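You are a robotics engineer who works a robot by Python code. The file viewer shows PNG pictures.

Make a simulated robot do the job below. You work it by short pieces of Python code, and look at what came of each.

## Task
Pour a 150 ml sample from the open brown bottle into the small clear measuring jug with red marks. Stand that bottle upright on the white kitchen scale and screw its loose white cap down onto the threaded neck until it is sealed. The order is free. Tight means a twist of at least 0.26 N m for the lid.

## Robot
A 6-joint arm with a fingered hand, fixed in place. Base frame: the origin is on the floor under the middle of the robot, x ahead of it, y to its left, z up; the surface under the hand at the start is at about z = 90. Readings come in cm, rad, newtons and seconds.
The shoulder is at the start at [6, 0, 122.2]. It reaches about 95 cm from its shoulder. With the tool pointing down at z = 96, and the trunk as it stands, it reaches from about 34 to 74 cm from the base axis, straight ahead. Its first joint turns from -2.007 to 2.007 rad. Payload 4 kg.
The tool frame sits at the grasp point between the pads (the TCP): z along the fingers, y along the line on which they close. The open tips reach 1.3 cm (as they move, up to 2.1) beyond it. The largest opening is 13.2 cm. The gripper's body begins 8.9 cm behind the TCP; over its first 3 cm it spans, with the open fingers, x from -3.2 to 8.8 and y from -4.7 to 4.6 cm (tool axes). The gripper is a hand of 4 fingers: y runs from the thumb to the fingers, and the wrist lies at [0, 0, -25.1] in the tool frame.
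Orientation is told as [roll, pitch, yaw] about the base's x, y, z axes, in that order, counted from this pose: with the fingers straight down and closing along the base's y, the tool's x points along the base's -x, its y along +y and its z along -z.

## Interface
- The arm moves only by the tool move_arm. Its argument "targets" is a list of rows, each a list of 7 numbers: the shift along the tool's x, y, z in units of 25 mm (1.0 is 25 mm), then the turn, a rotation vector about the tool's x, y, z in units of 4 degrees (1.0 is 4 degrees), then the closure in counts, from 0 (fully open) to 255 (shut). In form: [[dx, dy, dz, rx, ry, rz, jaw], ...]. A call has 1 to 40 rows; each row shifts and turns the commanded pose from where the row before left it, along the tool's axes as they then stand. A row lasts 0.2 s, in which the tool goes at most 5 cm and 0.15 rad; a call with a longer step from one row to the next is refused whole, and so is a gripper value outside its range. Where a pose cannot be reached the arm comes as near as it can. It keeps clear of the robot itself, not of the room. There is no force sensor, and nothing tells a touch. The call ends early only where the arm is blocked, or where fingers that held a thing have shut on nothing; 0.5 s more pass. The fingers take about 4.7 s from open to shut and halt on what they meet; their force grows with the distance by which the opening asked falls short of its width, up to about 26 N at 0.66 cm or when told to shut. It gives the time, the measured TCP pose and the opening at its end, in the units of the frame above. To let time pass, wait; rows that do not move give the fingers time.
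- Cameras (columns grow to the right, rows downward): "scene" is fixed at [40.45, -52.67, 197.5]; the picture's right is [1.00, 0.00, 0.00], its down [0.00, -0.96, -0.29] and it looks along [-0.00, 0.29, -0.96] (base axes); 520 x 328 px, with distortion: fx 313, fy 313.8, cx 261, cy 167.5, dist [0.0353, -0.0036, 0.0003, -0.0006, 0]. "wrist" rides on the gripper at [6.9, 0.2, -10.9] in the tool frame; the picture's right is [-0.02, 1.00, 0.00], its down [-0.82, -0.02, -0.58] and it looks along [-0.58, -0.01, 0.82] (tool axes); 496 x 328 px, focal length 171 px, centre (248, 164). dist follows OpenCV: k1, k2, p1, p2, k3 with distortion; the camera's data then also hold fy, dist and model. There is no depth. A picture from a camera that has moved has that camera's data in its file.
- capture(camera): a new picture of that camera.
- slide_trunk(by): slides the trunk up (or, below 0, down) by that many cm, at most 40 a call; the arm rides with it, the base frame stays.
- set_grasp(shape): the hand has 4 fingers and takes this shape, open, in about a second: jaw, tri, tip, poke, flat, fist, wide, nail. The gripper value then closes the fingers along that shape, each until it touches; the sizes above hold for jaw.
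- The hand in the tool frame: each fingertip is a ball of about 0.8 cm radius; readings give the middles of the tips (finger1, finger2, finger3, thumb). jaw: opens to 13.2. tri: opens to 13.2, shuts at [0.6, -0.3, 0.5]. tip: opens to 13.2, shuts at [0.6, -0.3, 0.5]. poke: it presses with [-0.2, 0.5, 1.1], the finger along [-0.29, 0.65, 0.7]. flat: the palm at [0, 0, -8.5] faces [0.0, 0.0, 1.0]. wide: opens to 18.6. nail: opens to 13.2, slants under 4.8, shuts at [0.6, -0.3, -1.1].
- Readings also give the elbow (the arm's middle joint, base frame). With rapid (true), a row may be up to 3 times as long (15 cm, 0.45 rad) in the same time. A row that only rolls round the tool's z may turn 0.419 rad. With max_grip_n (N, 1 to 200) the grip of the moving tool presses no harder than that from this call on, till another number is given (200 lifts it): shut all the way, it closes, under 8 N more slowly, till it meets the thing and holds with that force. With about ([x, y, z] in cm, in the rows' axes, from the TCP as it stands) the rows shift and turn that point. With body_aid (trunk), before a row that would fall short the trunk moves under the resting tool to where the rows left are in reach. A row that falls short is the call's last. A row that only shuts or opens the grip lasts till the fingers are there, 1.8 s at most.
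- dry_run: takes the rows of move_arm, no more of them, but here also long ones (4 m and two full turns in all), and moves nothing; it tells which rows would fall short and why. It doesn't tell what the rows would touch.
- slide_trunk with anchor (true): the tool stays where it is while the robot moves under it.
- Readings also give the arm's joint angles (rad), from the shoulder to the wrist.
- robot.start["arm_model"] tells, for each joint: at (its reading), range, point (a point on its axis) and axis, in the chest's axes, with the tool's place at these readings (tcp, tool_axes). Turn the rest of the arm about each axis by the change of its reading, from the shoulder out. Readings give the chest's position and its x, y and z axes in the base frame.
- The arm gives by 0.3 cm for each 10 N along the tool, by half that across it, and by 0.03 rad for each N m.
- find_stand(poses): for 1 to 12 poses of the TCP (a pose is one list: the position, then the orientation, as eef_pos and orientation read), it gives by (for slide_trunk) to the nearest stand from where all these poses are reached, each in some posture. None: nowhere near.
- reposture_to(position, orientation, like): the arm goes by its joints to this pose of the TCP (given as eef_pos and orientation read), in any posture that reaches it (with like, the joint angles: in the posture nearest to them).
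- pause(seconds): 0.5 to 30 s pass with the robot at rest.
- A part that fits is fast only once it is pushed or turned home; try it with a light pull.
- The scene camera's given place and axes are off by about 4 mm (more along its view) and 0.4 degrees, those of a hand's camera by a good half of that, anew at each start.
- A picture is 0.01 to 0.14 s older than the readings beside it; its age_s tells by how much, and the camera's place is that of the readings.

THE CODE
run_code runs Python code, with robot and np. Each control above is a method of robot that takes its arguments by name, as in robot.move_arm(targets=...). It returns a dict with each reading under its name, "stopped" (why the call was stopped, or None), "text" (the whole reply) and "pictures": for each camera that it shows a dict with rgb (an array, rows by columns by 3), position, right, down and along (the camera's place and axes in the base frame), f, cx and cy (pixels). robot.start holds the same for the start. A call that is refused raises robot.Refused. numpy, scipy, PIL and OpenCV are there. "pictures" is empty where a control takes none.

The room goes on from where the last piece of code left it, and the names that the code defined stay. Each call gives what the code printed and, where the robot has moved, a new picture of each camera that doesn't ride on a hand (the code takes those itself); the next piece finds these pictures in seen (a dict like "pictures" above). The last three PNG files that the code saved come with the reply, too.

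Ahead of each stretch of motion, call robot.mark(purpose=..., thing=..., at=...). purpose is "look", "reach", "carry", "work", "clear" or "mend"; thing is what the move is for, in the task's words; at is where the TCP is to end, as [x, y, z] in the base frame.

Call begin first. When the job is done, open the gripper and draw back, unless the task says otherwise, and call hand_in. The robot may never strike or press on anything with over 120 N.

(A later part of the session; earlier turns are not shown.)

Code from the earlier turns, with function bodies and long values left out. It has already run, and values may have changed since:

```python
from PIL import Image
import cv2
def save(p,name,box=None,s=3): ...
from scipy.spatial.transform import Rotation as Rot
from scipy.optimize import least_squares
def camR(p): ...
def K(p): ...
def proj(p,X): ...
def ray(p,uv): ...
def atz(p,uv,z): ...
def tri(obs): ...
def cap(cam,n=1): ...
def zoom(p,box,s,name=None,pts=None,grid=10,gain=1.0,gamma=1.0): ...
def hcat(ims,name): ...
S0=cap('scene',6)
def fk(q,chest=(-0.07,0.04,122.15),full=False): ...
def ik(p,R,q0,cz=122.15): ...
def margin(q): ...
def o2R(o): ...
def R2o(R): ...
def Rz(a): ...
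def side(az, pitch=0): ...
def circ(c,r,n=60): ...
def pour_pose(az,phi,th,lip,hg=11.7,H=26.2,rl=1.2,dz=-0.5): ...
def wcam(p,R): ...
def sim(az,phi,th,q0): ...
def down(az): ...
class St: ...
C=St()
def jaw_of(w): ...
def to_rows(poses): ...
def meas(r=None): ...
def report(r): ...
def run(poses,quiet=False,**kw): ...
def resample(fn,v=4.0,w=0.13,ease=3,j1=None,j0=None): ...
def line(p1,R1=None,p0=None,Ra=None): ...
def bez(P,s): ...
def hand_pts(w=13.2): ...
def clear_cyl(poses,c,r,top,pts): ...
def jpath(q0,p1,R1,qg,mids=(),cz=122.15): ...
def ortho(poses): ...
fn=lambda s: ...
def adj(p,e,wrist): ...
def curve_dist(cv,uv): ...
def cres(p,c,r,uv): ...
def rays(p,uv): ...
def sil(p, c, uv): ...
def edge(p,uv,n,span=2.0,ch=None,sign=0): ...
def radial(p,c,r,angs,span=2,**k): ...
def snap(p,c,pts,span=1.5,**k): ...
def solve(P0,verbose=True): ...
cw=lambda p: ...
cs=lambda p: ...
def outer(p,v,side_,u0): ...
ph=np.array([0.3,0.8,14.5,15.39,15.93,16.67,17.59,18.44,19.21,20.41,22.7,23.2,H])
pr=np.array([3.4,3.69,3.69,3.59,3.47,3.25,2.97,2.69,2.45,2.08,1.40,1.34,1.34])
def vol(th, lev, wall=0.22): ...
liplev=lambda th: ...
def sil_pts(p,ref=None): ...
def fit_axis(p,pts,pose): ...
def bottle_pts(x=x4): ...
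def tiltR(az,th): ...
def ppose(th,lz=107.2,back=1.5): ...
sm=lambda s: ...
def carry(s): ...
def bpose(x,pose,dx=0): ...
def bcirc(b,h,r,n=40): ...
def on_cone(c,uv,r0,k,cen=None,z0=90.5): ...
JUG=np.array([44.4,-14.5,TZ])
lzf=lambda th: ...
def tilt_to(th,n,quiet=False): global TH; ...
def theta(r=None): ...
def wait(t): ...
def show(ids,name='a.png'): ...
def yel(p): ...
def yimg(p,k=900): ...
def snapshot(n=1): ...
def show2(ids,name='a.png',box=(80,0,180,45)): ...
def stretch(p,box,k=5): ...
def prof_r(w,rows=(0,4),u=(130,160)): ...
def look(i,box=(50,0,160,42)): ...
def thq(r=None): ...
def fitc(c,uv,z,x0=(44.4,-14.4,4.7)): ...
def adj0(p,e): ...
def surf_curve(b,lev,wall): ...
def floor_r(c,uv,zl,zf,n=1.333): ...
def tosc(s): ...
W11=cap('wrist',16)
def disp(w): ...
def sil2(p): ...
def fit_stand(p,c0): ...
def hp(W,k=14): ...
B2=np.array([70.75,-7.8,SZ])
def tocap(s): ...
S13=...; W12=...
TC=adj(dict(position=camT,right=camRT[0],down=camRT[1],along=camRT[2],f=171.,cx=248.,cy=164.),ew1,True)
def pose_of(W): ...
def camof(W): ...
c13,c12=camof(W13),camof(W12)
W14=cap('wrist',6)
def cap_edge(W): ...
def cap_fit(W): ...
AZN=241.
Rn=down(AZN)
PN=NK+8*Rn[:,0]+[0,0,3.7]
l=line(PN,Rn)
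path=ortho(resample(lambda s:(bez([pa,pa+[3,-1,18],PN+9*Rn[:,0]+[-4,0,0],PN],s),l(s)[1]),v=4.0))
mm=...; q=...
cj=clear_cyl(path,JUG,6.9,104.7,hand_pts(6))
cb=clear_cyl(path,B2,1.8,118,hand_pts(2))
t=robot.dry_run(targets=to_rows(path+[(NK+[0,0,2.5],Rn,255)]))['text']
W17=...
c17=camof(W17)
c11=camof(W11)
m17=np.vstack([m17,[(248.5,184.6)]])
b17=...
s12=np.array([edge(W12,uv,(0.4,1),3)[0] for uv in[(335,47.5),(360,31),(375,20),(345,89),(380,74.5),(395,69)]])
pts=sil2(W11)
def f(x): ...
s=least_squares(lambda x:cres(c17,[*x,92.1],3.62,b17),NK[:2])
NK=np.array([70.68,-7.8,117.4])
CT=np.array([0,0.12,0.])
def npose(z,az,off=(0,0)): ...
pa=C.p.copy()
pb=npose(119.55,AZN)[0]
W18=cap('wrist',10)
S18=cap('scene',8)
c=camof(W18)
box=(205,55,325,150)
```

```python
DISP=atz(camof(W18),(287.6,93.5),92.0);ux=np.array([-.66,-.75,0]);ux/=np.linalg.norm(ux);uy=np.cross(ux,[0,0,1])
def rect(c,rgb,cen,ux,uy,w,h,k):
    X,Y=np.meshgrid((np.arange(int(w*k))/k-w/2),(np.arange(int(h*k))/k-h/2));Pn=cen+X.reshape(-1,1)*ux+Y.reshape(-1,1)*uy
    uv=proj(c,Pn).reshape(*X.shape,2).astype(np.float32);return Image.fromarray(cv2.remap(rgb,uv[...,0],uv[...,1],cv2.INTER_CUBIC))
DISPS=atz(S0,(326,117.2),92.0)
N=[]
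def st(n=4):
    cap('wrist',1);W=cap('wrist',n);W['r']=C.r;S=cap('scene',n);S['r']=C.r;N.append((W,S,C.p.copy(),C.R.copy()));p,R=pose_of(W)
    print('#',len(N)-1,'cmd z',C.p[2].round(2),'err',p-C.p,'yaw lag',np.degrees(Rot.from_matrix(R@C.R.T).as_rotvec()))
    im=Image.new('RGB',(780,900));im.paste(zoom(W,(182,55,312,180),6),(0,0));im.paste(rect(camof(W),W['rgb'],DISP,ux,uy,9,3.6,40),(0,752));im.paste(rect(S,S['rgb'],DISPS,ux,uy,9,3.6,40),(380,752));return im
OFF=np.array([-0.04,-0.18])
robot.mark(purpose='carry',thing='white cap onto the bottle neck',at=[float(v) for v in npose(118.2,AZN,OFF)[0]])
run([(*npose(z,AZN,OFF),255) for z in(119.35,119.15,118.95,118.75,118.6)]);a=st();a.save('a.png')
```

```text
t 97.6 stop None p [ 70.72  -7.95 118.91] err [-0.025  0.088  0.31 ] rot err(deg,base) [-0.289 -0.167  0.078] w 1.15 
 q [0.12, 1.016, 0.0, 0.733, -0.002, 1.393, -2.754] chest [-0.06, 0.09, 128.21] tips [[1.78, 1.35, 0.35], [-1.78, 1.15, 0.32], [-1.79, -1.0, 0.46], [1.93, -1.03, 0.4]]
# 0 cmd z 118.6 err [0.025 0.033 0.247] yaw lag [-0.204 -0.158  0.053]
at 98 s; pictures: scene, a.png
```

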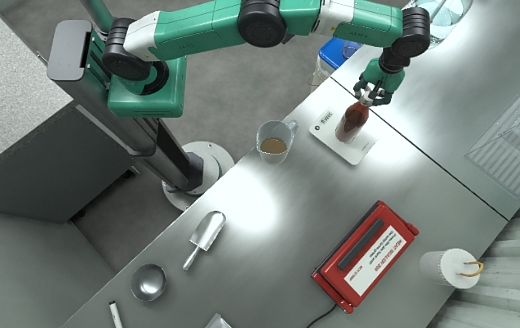

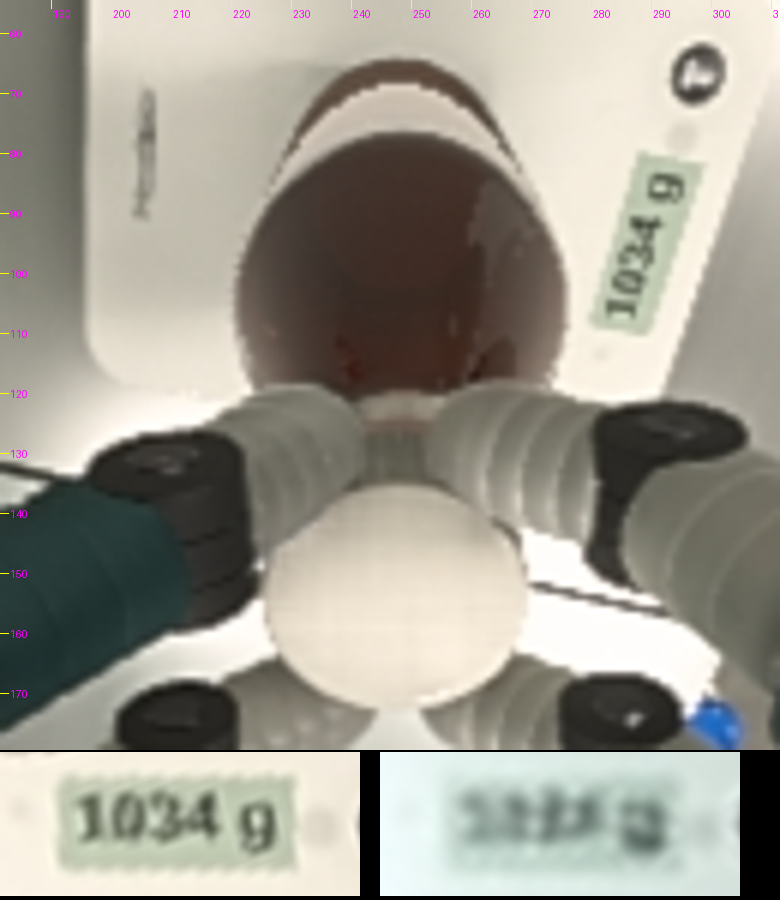

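```python
def tool_fit(W,verbose=True):
    p,R=pose_of(W);up=R.T@np.array([0,0,1.]);m0=R.T@(NK-p)
    def circT(m,dz,r,up=up,n=120):
        u=np.cross([0,1,0],up);u/=np.linalg.norm(u);v=np.cross(u,up);a=np.linspace(0,2*np.pi,n,endpoint=False);return m-dz*up+r*(np.outer(np.cos(a),u)+np.outer(np.sin(a),v))
    sh=proj(TC,circT(m0,10.8,3.69,n=72));cen=sh.mean(0);sh=sh[sh[:,1]<cen[1]+10];e1=snap(W,cen,sh,span=2.5,sign=1)
    ba=proj(TC,circT(m0,24.7,3.69,n=48));cb=ba.mean(0);ba=ba[ba[:,1]<cb[1]-9];e2=snap(W,cb,ba,span=2,sign=1)
    def f(x):
        m=np.array([x[0],x[1],m0[2]]);return np.r_[curve_dist(proj(TC,circT(m,10.8,x[2])),e1)]
    s=least_squares(f,[*m0[:2],3.69],loss='soft_l1',f_scale=.3)
    s2=least_squares(lambda x:curve_dist(proj(TC,circT(np.array([x[0],x[1],m0[2]]),24.7,3.66)),e2),m0[:2],loss='soft_l1',f_scale=.3)
    print('mouth in tool: by readings',m0,'by shoulder',s.x,np.std(s.fun).round(2),'by base',s2.x);return s.x
for W in(W18,N[0][0]): tool_fit(W);cap_fit(W)
W19=cap('wrist',20);W19['r']=C.r
box=(222,108,274,178)
hcat([zoom(W18,box,14,grid=5),zoom(W19,box,14,grid=5)],'a.png')
for W in(W14,W17,W18,W19):print(W['rgb'][110:140,245:250].astype(float).mean(1).T.round().astype(int)[:2])
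hcat([zoom(S,(350,82,385,112),14,grid=5) for S in(S13,S18,N[0][1])],'b.png')
```

```text
mouth in tool: by readings [0.172 0.075 2.135] by shoulder [0.044 0.055 3.686] 0.39 by base [ 0.189 -0.026]
cap in tool [-0.008  0.115 -0.051] 0.57 | with tilt [ 0.04   0.102 -0.128] [-1.296  0.886] 0.5
mouth in tool: by readings [-0.139  0.184  1.446] by shoulder [-0.212  0.198  3.695] 0.39 by base [-0.052  0.098]
cap in tool [ 0.012  0.125 -0.101] 0.45 | with tilt [ 0.083  0.132 -0.216] [0.278 1.37 ] 0.43
[[ 67  66  65  63  62  60  58  56  54  54  54  53  53  51  51  49  51  61  62  65  65  67  72  75  75  93 138 152 153 153]
 [ 72  71  70  68  67  66  64  62  60  60  59  58  57  54  53  51  52  60  60  63  63  66  71  73  73  91 135 148 148 148]]
[[156 151 147 144 142 138 135 130 121 110  99  88  79  75  73  71  81  95  94  93  94  95  97  96  96 118 171 182 182 186]
 [144 140 136 133 130 126 123 117 108  96  85  74  66  63  62  61  73  90  90  90  91  92  94  93  93 113 165 174 174 178]]
[[ 63  63  63  59  84 169 172 171 174 119 112 120  86  84  86  91 115 109 100  97  98  99 101  99  99 127 179 188 187 192]
 [ 42  42  43  42  72 160 165 163 165 108  99 103  66  61  61  61  88  92  92  94  94  96  98  96  95 121 172 180 179 184]]
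[[ 59  60  62  62  63  62  63  63  63  69 106 134 140 139 130 110 106  96  92  91  93  96  99  98  98 121 174 186 185 190]
 [ 41  41  41  41  41  41  41  42  44  52  92 124 132 130 118  96  93  89  88  89  91  93  97  95  95 117 168 178 177 181]]
at 98 s; pictures: a.png, b.png
```

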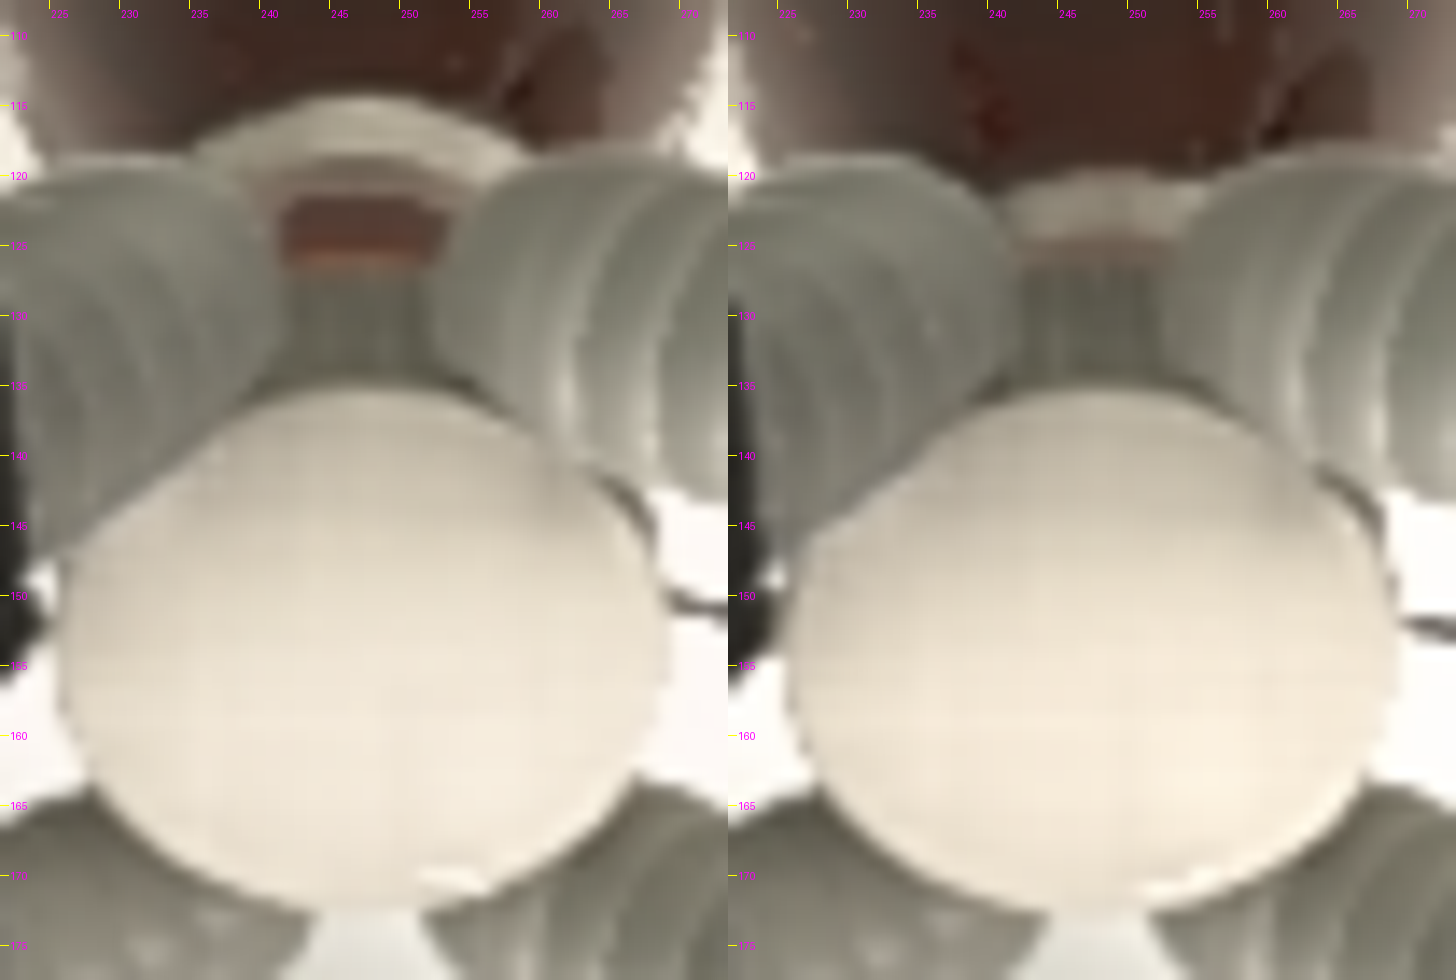

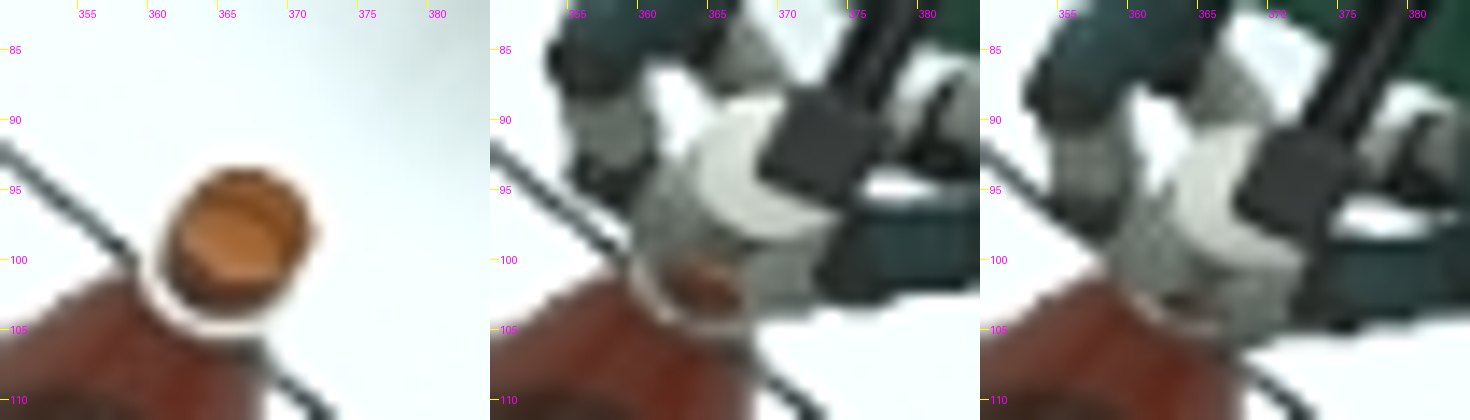

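```python
d=Rn@np.array([-0.16,0.07,0]);OFF=OFF+d[:2];print(OFF)
robot.mark(purpose='mend',thing='white cap onto the bottle neck',at=[float(v) for v in npose(118.2,AZN,OFF)[0]])
run([(*npose(118.9,AZN,OFF-d[:2]),255),(*npose(119.0,AZN,OFF),255)]);a=st(8);a.save('a.png');tool_fit(N[-1][0]);cap_fit(N[-1][0])
print(N[-1][0]['rgb'][110:140,245:250].astype(float).mean(1).T.round().astype(int)[:2])
```

```text
[-0.024 -0.006]
t 98.6 stop None p [ 70.72  -7.65 119.05] err [-0.041  0.214  0.05 ] rot err(deg,base) [-0.2    0.111 -0.037] w 1.15 
 q [0.117, 1.014, 0.0, 0.73, -0.003, 1.4, -2.751] chest [-0.01, 0.08, 128.2] tips [[1.78, 1.35, 0.35], [-1.78, 1.15, 0.32], [-1.79, -1.0, 0.46], [1.93, -1.03, 0.4]]
# 1 cmd z 119.0 err [-0.004  0.116 -0.032] yaw lag [-0.203  0.122 -0.029]
mouth in tool: by readings [0.076 0.042 1.568] by shoulder [-0.022  0.086  3.694] 0.42 by base [0.13  0.027]
cap in tool [-0.007  0.121 -0.073] 0.56 | with tilt [ 0.063  0.126 -0.185] [0.193 1.42 ] 0.52
[[ 58  61  61  61  62  62  58  85 164 126 120 123 111 111 113  78  81 100  95  93  94  95  98  96  94 112 166 182 182 186]
 [ 40  41  40  40  41  42  42  73 156 121 114 115  99  95  95  61  68  91  90  89  89  91  94  93  91 108 160 174 174 177]]
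at 99 s; pictures: scene, a.png
```

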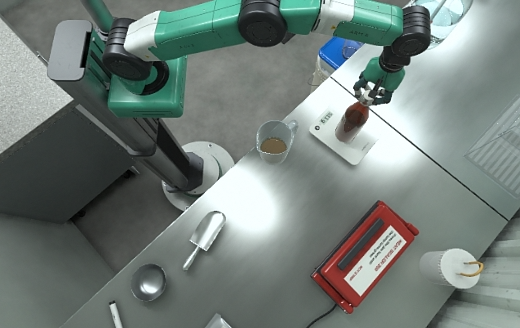

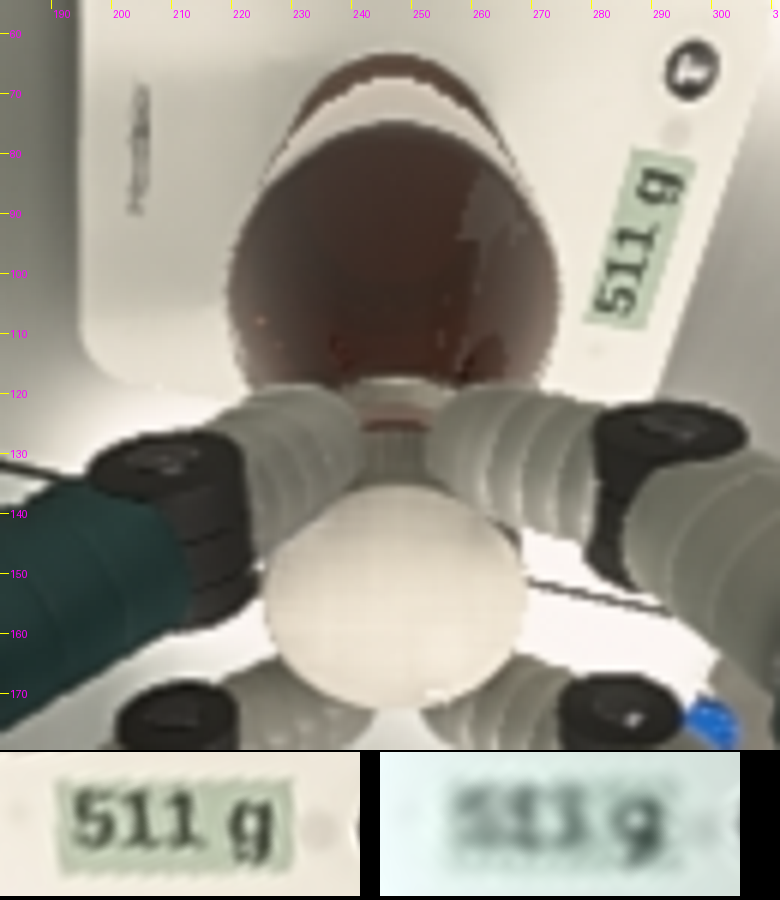

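```python
robot.mark(purpose='carry',thing='white cap onto the bottle neck',at=[float(v) for v in npose(118.2,AZN,OFF)[0]])
OFF=OFF+(Rn@np.array([0.01,-0.03,0]))[:2]
run([(*npose(z,AZN,OFF),255) for z in(118.85,118.7,118.55,118.45)]);a=st(8);a.save('a.png');tool_fit(N[-1][0]);cap_fit(N[-1][0])
print(N[-1][0]['rgb'][110:140,245:250].astype(float).mean(1).T.round().astype(int)[:2])
```

```text
t 99.9 stop None p [ 70.84  -7.72 118.49] err [0.057 0.168 0.04 ] rot err(deg,base) [-0.2    0.111 -0.037] w 1.25 
 q [0.117, 1.016, 0.0, 0.744, -0.003, 1.384, -2.751] chest [-0.01, 0.08, 128.2] tips [[1.78, 1.35, 0.35], [-1.78, 1.15, 0.32], [-1.79, -1.0, 0.46], [1.9, -1.01, 0.34]]
# 2 cmd z 118.45 err [0.064 0.057 0.021] yaw lag [-0.178  0.078 -0.038]
mouth in tool: by readings [0.05  0.161 1.071] by shoulder [-0.039  0.1    3.687] 0.38 by base [0.107 0.039]
cap in tool [-0.05   0.122 -0.038] 0.65 | with tilt [ 0.032  0.107 -0.168] [-1.346  1.615] 0.53
[[ 58  59  62  63  63  63  63  63  62  68 106 111 114 115 116 110 109 101  97  96  95  96  96  96  93  96 150 184 185 190]
 [ 41  41  42  41  41  41  42  43  44  55  98 106 108 108 105  96  95  92  92  92  91  92  92  91  89  90 143 176 177 181]]
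at 100 s; pictures: scene, a.png
```

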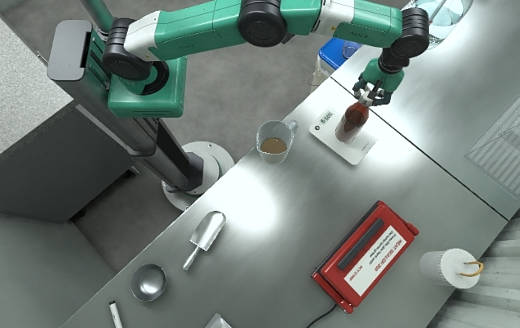

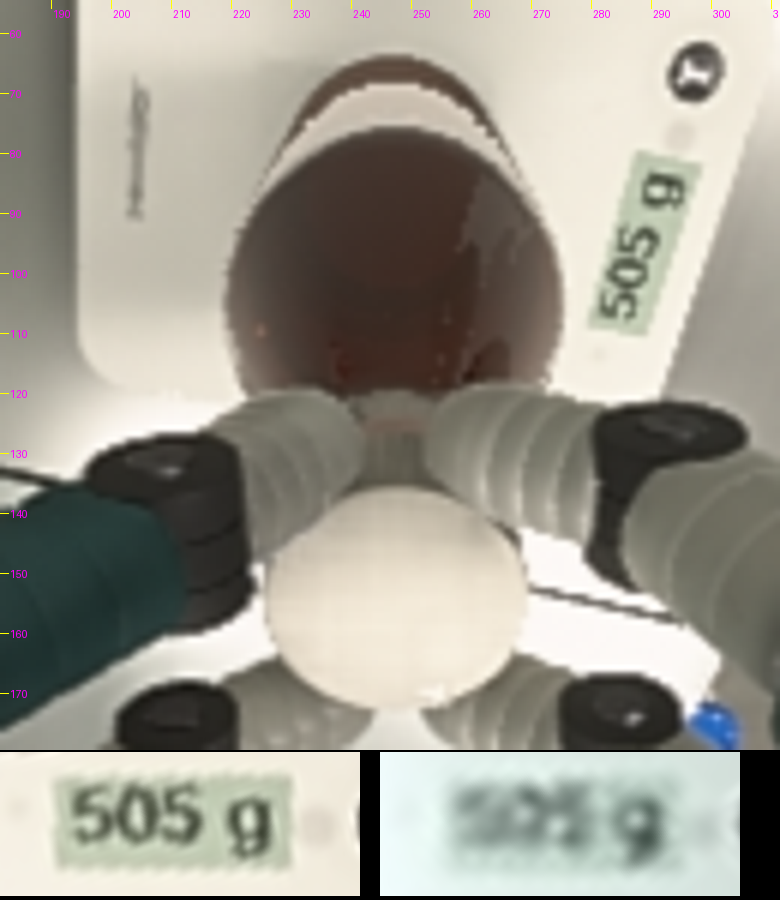

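```python
run([(*npose(z,AZN,OFF),255) for z in(118.3,118.15,118.0,117.9)]);a=st(8);a.save('a.png');tool_fit(N[-1][0]);cap_fit(N[-1][0])
```

```text
t 101.3 stop None p [ 70.76  -7.7  117.91] err [-0.023  0.188  0.01 ] rot err(deg,base) [-0.2    0.111 -0.037] w 1.25 
 q [0.117, 1.018, 0.0, 0.756, -0.003, 1.368, -2.752] chest [-0.02, 0.08, 128.21] tips [[1.78, 1.35, 0.35], [-1.78, 1.15, 0.32], [-1.79, -1.0, 0.46], [1.9, -1.01, 0.34]]
# 3 cmd z 117.9 err [0.027 0.074 0.011] yaw lag [-0.168  0.082 -0.004]
mouth in tool: by readings [0.049 0.12  0.511] by shoulder [-0.011  0.102  3.691] 0.43 by base [0.154 0.05 ]
cap in tool [-0.027  0.123 -0.054] 0.69 | with tilt [ 0.072  0.127 -0.215] [0.047 1.957] 0.6
at 101 s; pictures: scene, a.png
```

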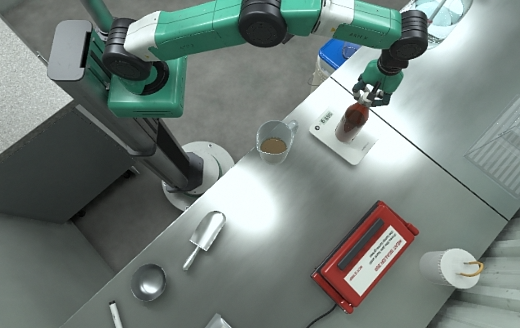

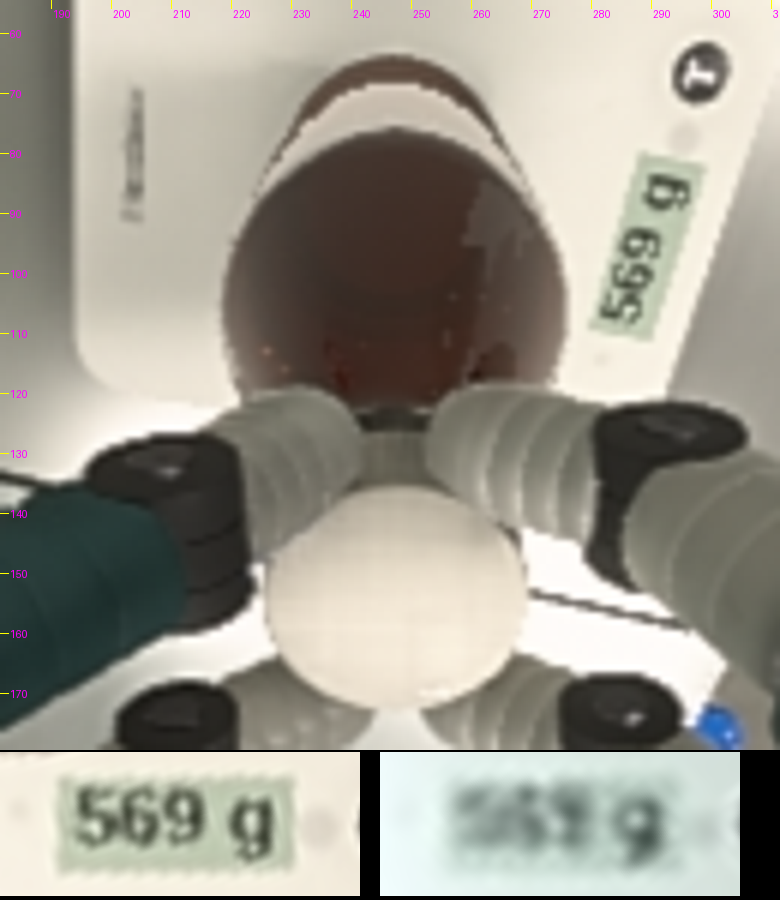

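```python
AZ_=AZN;Z_=117.9
def screw(daz,z1,step=8.,zfirst=0,**kw):
    global AZ_,Z_
    n=int(np.ceil(abs(daz)/step));ps=[]
    for k in range(1,n+1):
        s=k/n;sz=min(1,k/zfirst) if zfirst else s
        ps.append((*npose(Z_+(z1-Z_)*sz,AZ_-daz*s,OFF),255))
    AZ_-=daz;Z_=z1;return run(ps,**kw)
robot.mark(purpose='work',thing='screw the white cap onto the bottle neck',at=[70.7,-7.8,117.5])
screw(16,117.65);a=st()
screw(74,117.58);b=st();hcat([a,b],'a.png');tool_fit(N[-1][0]);cap_fit(N[-1][0]);
```

```text
t 102.2 stop None p [ 70.76  -7.73 117.86] err [-0.003  0.184  0.21 ] rot err(deg,base) [-0.121 -0.365  0.034] w 1.28 
 q [0.119, 1.012, 0.0, 0.77, 0.0, 1.354, -2.477] chest [-0.01, 0.0, 128.23] tips [[1.78, 1.35, 0.35], [-1.78, 1.15, 0.32], [-1.79, -1.0, 0.46], [1.9, -1.01, 0.34]]
# 4 cmd z 117.65 err [-0.038  0.143  0.203] yaw lag [-0.1   -0.352  0.037]
t 104.8 stop None p [ 70.63  -7.93 117.84] err [0.01  0.004 0.26 ] rot err(deg,base) [-0.44  -0.084  0.007] w 1.2 
 q [0.119, 1.009, 0.0, 0.778, -0.005, 1.349, -1.182] chest [0.0, 0.0, 128.23] tips [[1.78, 1.35, 0.35], [-1.78, 1.15, 0.32], [-1.79, -1.0, 0.46], [1.82, -1.11, 0.4]]
# 5 cmd z 117.58 err [0.005 0.056 0.242] yaw lag [-0.433 -0.129 -0.002]
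mouth in tool: by readings [-0.008  0.098  0.422] by shoulder [-0.108  0.046  3.751] 0.39 by base [ 0.122 -0.015]
cap in tool [-0.039  0.131 -0.039] 0.73 | with tilt [-0.056  0.131 -0.003] [-0.381 -0.921] 0.74
at 105 s; pictures: scene, a.png
```

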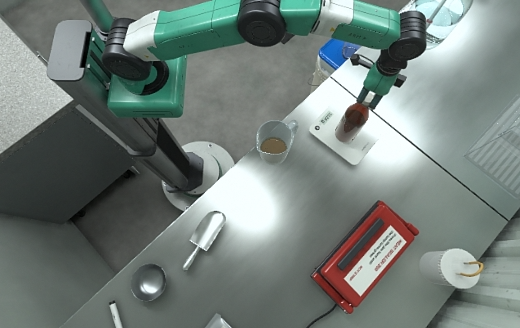

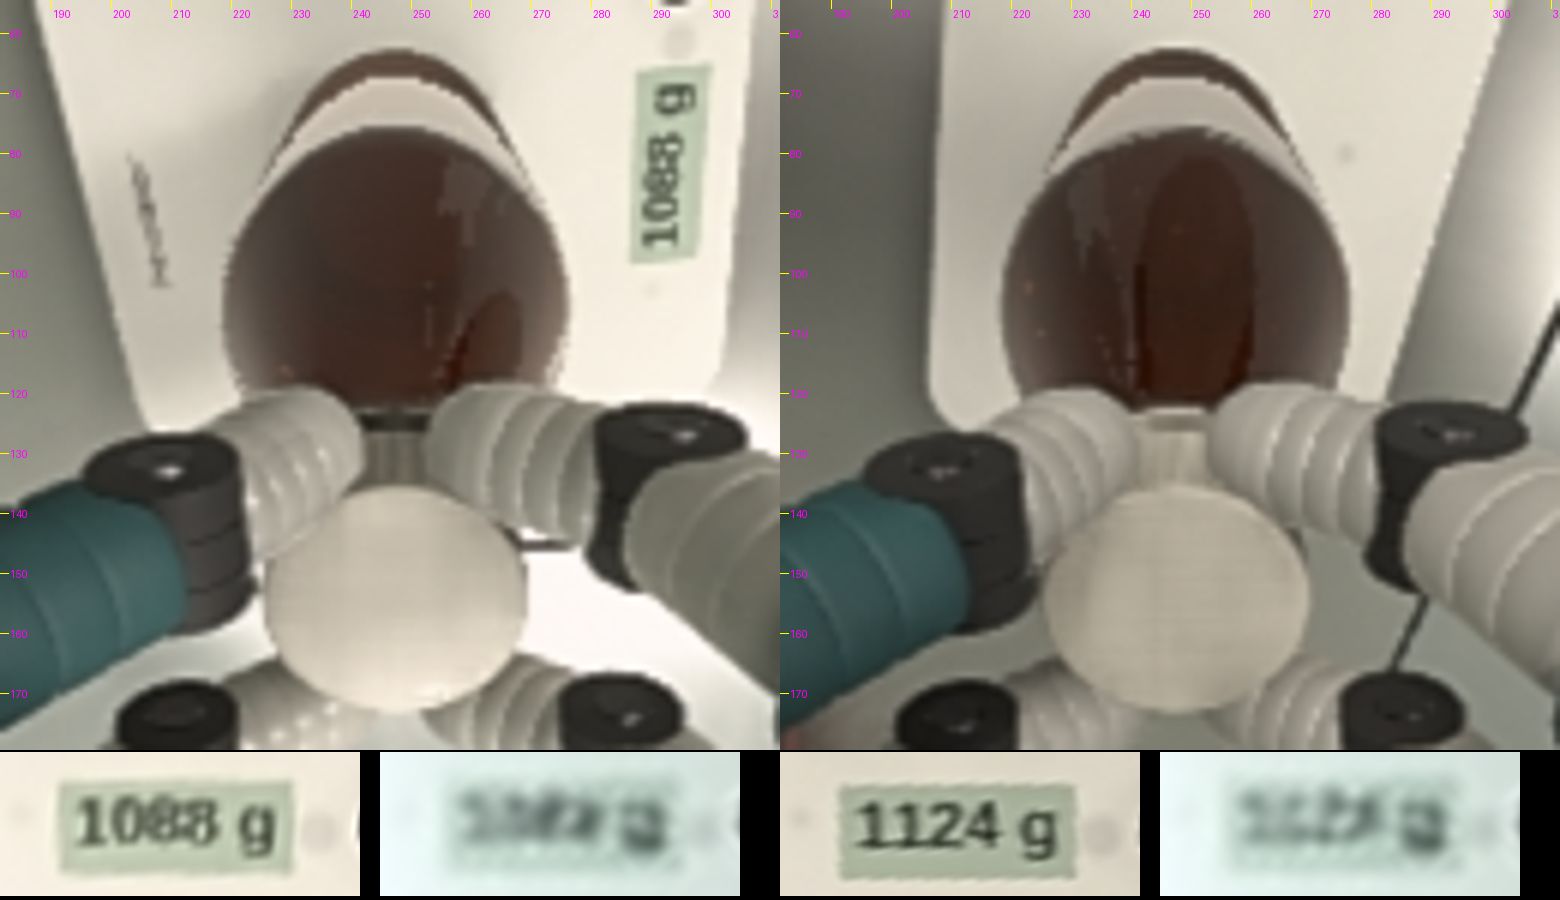

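```python
screw(45,117.40);a=st()
screw(45,117.37);b=st();hcat([a,b],'a.png');tool_fit(N[-1][0]);cap_fit(N[-1][0]);
```

```text
t 106.5 stop None p [ 70.5   -7.76 117.73] err [-0.062  0.102  0.33 ] rot err(deg,base) [-0.322 -0.331 -0.025] w 1.19 
 q [0.119, 1.002, 0.0, 0.798, -0.005, 1.335, -0.393] chest [-0.04, -0.01, 128.23] tips [[1.78, 1.35, 0.35], [-1.78, 1.15, 0.32], [-1.79, -1.0, 0.46], [1.82, -1.11, 0.4]]
# 6 cmd z 117.4 err [-0.075  0.066  0.329] yaw lag [-0.385 -0.318 -0.094]
t 108.3 stop None p [ 70.53  -7.71 117.69] err [-0.043  0.061  0.32 ] rot err(deg,base) [-0.312 -0.089 -0.06 ] w 1.19 
 q [0.115, 1.004, 0.0, 0.796, -0.005, 1.34, 0.393] chest [-0.04, 0.01, 128.23] tips [[1.78, 1.35, 0.35], [-1.78, 1.15, 0.32], [-1.79, -1.0, 0.46], [1.82, -1.11, 0.4]]
# 7 cmd z 117.37 err [-0.089  0.115  0.357] yaw lag [-0.375 -0.144 -0.043]
mouth in tool: by readings [-0.029  0.239  0.328] by shoulder [-0.113  0.093  3.723] 0.4 by base [0.074 0.063]
cap in tool [ 0.064  0.112 -0.176] 0.23 | with tilt [ 0.062  0.114 -0.174] [0.173 0.008] 0.23
at 108 s; pictures: scene, a.png
```

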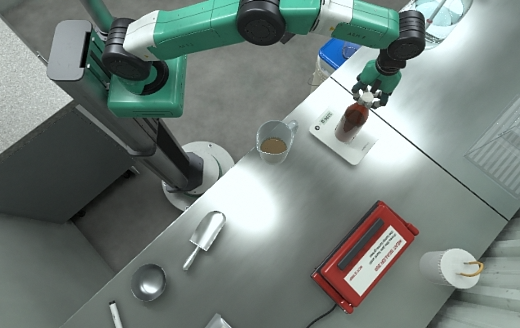

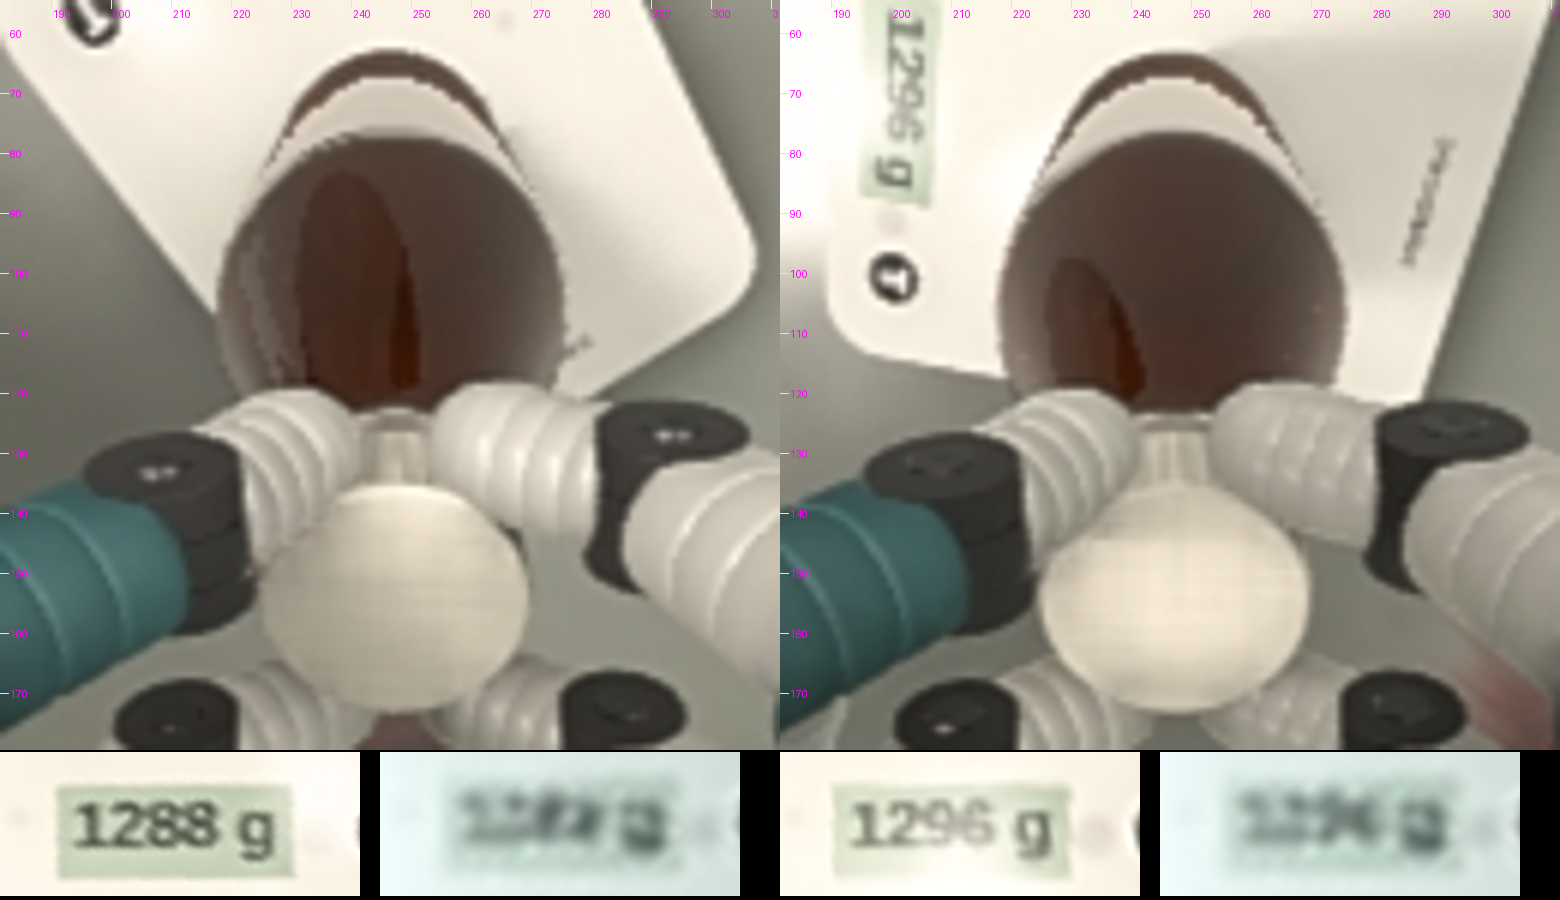

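```python
OFF=OFF+[0.08,-0.02]
screw(32,117.05);a=st();tool_fit(N[-1][0]);cap_fit(N[-1][0])
screw(32,116.8);b=st();hcat([a,b],'a.png');tool_fit(N[-1][0]);cap_fit(N[-1][0]);
```

```text
t 109.6 stop None p [ 70.56  -7.62 117.59] err [-0.14   0.124  0.54 ] rot err(deg,base) [-0.15  -0.084  0.14 ] w 1.21 
 q [0.115, 1.007, 0.0, 0.789, -0.005, 1.342, 0.948] chest [-0.12, -0.07, 128.33] tips [[1.78, 1.35, 0.35], [-1.78, 1.15, 0.32], [-1.79, -1.0, 0.46], [1.96, -1.0, 0.48]]
# 8 cmd z 117.05 err [-0.175  0.165  0.662] yaw lag [-0.22  -0.113  0.147]
mouth in tool: by readings [0.029 0.267 0.313] by shoulder [-0.078  0.063  3.713] 0.37 by base [0.117 0.016]
cap in tool [ 0.048  0.112 -0.165] 0.62 | with tilt [ 0.131  0.087 -0.254] [-2.286 -0.47 ] 0.55
t 111.0 stop None p [ 70.69  -7.59 117.62] err [-0.074  0.14   0.82 ] rot err(deg,base) [-0.292 -0.099 -0.128] w 1.21 
 q [0.115, 1.016, 0.0, 0.777, -0.002, 1.347, 1.511] chest [-0.22, -0.0, 128.18] tips [[1.78, 1.35, 0.35], [-1.78, 1.15, 0.32], [-1.79, -1.0, 0.46], [1.96, -1.0, 0.48]]
# 9 cmd z 116.8 err [-0.082  0.153  0.793] yaw lag [-0.219 -0.129 -0.165]
mouth in tool: by readings [0.01  0.223 0.194] by shoulder [-0.09   0.107  3.709] 0.36 by base [0.06 0.06]
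cap in tool [-0.036  0.119 -0.083] 0.6 | with tilt [-0.04   0.119 -0.076] [-0.172 -0.125] 0.6
at 111 s; pictures: scene, a.png
```

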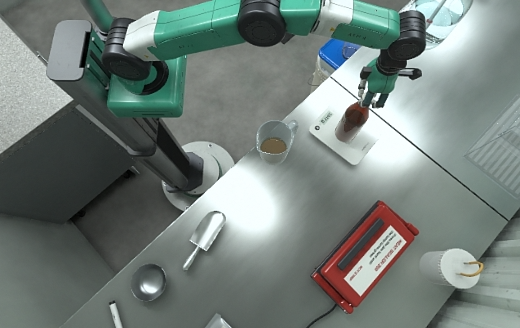

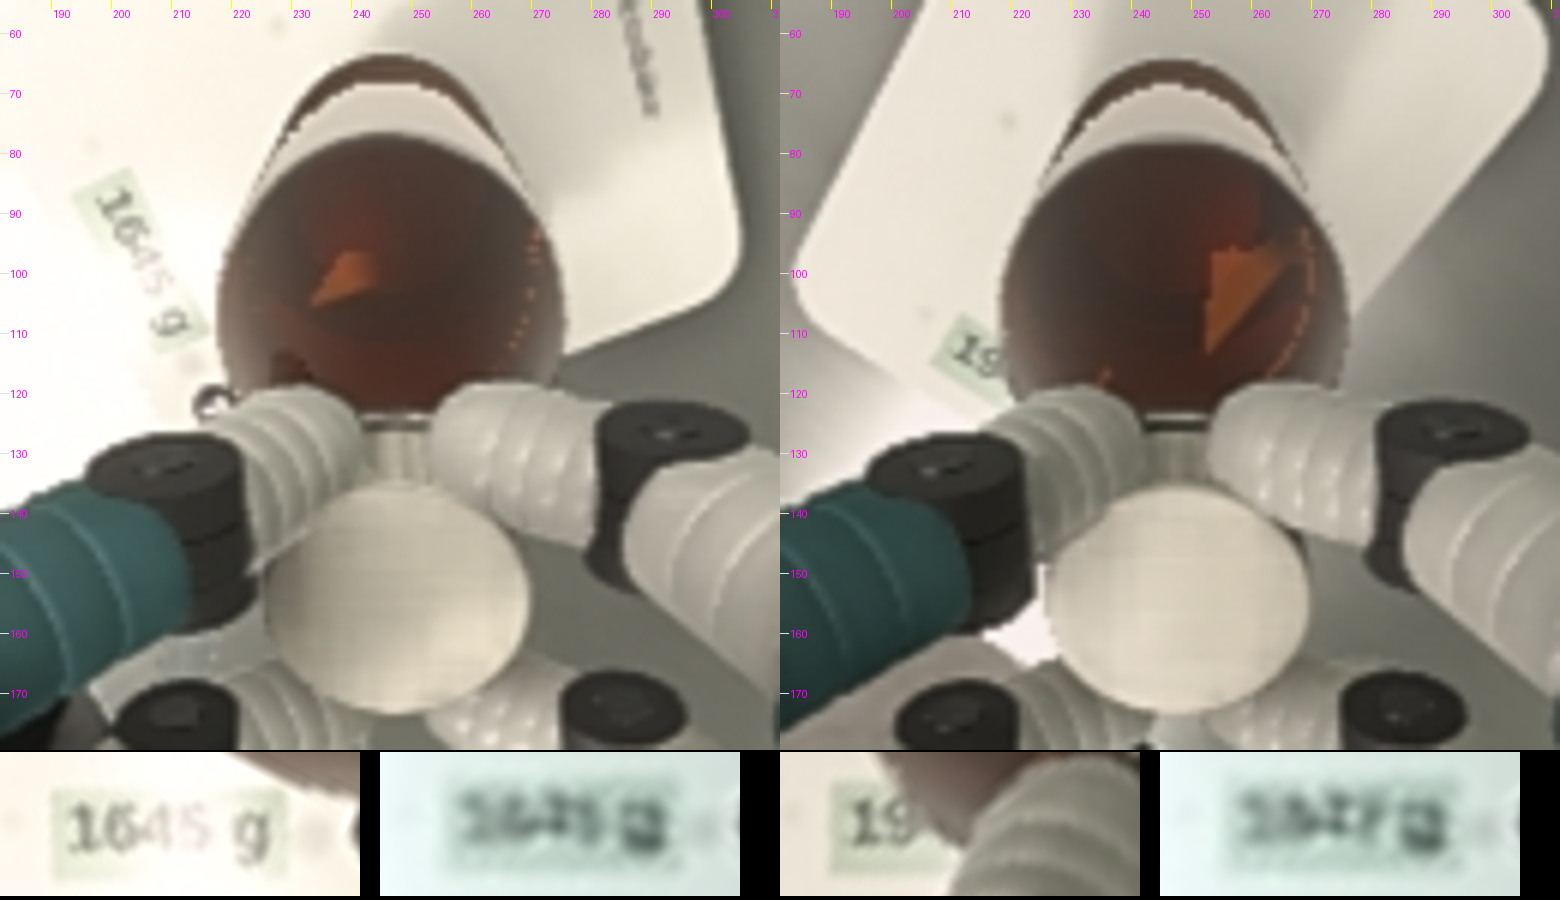

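```python
def lag(): 
    q=C.r['joint angles'];R=fk(np.array(q))[1];print('  J7 lag (rad)',round(0.393+np.radians(61-AZ_)-q[6],4),'fk yaw lag deg',np.degrees(Rot.from_matrix(R@C.R.T).as_rotvec())[2].round(2))
screw(28,116.4);a=st();lag();tool_fit(N[-1][0]);cap_fit(N[-1][0])
screw(24,116.3,step=6);b=st();lag();hcat([a,b],'a.png');tool_fit(N[-1][0]);cap_fit(N[-1][0]);
```

```text
t 112.2 stop None p [ 70.82  -7.64 117.58] err [0.    0.107 1.18 ] rot err(deg,base) [-0.146 -0.58   0.428] w 1.21 
 q [0.115, 1.014, 0.0, 0.782, -0.003, 1.337, 1.99] chest [-0.21, -0.02, 128.18] tips [[1.78, 1.35, 0.35], [-1.7, 1.08, 0.28], [-1.73, -0.86, 0.3], [1.96, -1.0, 0.48]]
# 10 cmd z 116.4 err [-0.01   0.096  1.12 ] yaw lag [-0.128 -0.554  0.445]
  J7 lag (rad) 0.0087 fk yaw lag deg 0.43
mouth in tool: by readings [-0.037  0.194  0.12 ] by shoulder [-0.096  0.057  3.758] 0.4 by base [0.166 0.007]
cap in tool [ 0.013  0.102 -0.251] 0.46 | with tilt [ 0.028  0.098 -0.274] [-0.315  0.238] 0.45
t 113.4 stop None p [ 70.75  -7.62 117.44] err [-0.106  0.161  1.14 ] rot err(deg,base) [-0.246 -0.944  0.31 ] w 1.25 
 q [0.115, 1.011, 0.0, 0.791, -0.005, 1.325, 2.412] chest [-0.23, -0.02, 128.18] tips [[1.79, 1.24, 0.34], [-1.7, 1.08, 0.28], [-1.73, -0.86, 0.3], [1.96, -1.0, 0.48]]
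# 11 cmd z 116.3 err [0.03  0.164 1.139] yaw lag [-0.29  -0.889  0.299]
  J7 lag (rad) 0.0056 fk yaw lag deg 0.28
mouth in tool: by readings [0.03  0.274 0.037] by shoulder [-0.019  0.023  3.728] 0.21 by base [ 0.211 -0.055]
cap in tool [ 0.062  0.097 -0.338] 0.29 | with tilt [ 0.09   0.089 -0.382] [-0.811  0.621] 0.28
at 113 s; pictures: scene, a.png
```

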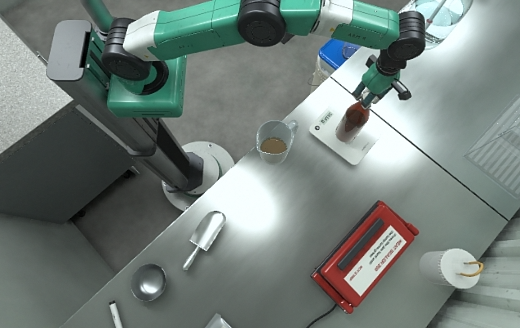

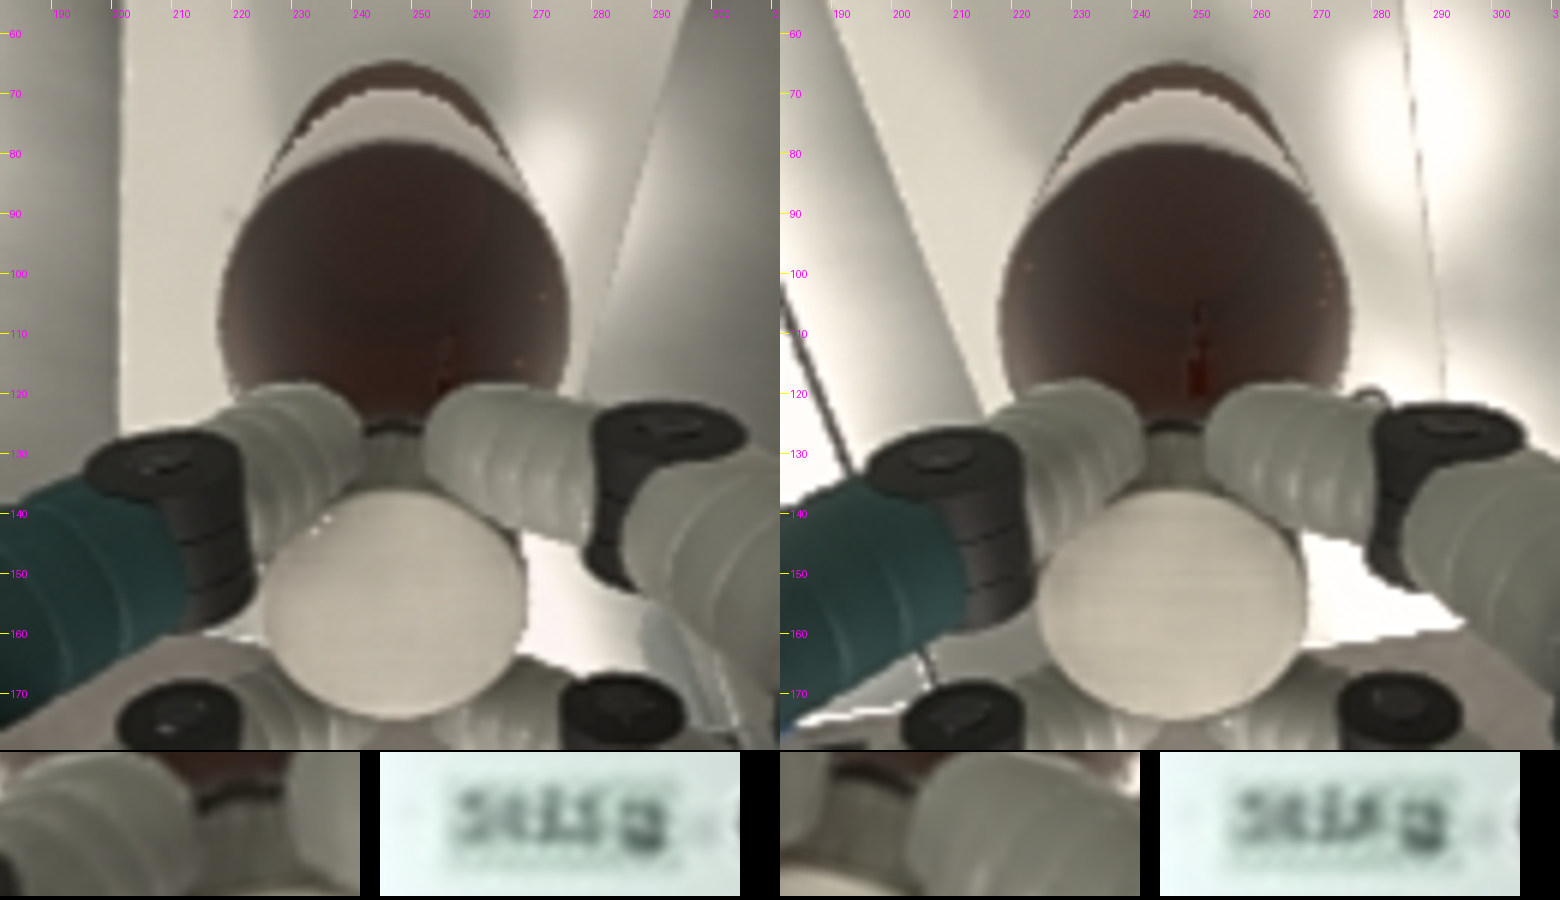

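```python
def chk():
    W=N[-1][0];tool_fit(W);cap_fit(W);lag()
O0=OFF.copy();OFF=OFF+[0.12,-0.02]
run([(*npose(116.3,AZ_,O0+(OFF-O0)*.5),255)]+[(*npose(z,AZ_,OFF),255) for z in(116.25,116.1,115.9,115.7,115.5)],max_grip_n=200);Z_=115.5
a=st(8);chk()
hcat([a,zoom(N[-1][1],(300,65,400,175),8)],'a.png')
hcat([rect(n[1],n[1]['rgb'],DISPS,ux,uy,7,3.0,40) for n in N[7:]],'b.png')
```

```text
t 114.9 stop None p [ 70.82  -7.7  117.29] err [-0.156  0.101  1.79 ] rot err(deg,base) [-0.435 -1.075  0.139] w 1.42 
 q [0.115, 1.014, 0.0, 0.792, -0.005, 1.316, 2.414] chest [-0.34, 0.05, 128.31] tips [[1.79, 1.24, 0.34], [-1.71, 0.82, 0.21], [-1.8, -0.67, 0.18], [2.02, -0.84, 0.19]]
# 12 cmd z 115.5 err [-0.101  0.036  1.791] yaw lag [-0.411 -1.129  0.177]
mouth in tool: by readings [-0.081  0.179 -0.113] by shoulder [-0.058  0.04   3.744] 0.24 by base [0.157 0.016]
cap in tool [ 0.076  0.099 -0.429] 0.26 | with tilt [ 0.124  0.11  -0.504] [1.212 0.981] 0.22
  J7 lag (rad) 0.0036 fk yaw lag deg 0.17
at 115 s; pictures: scene, a.png, b.png
```

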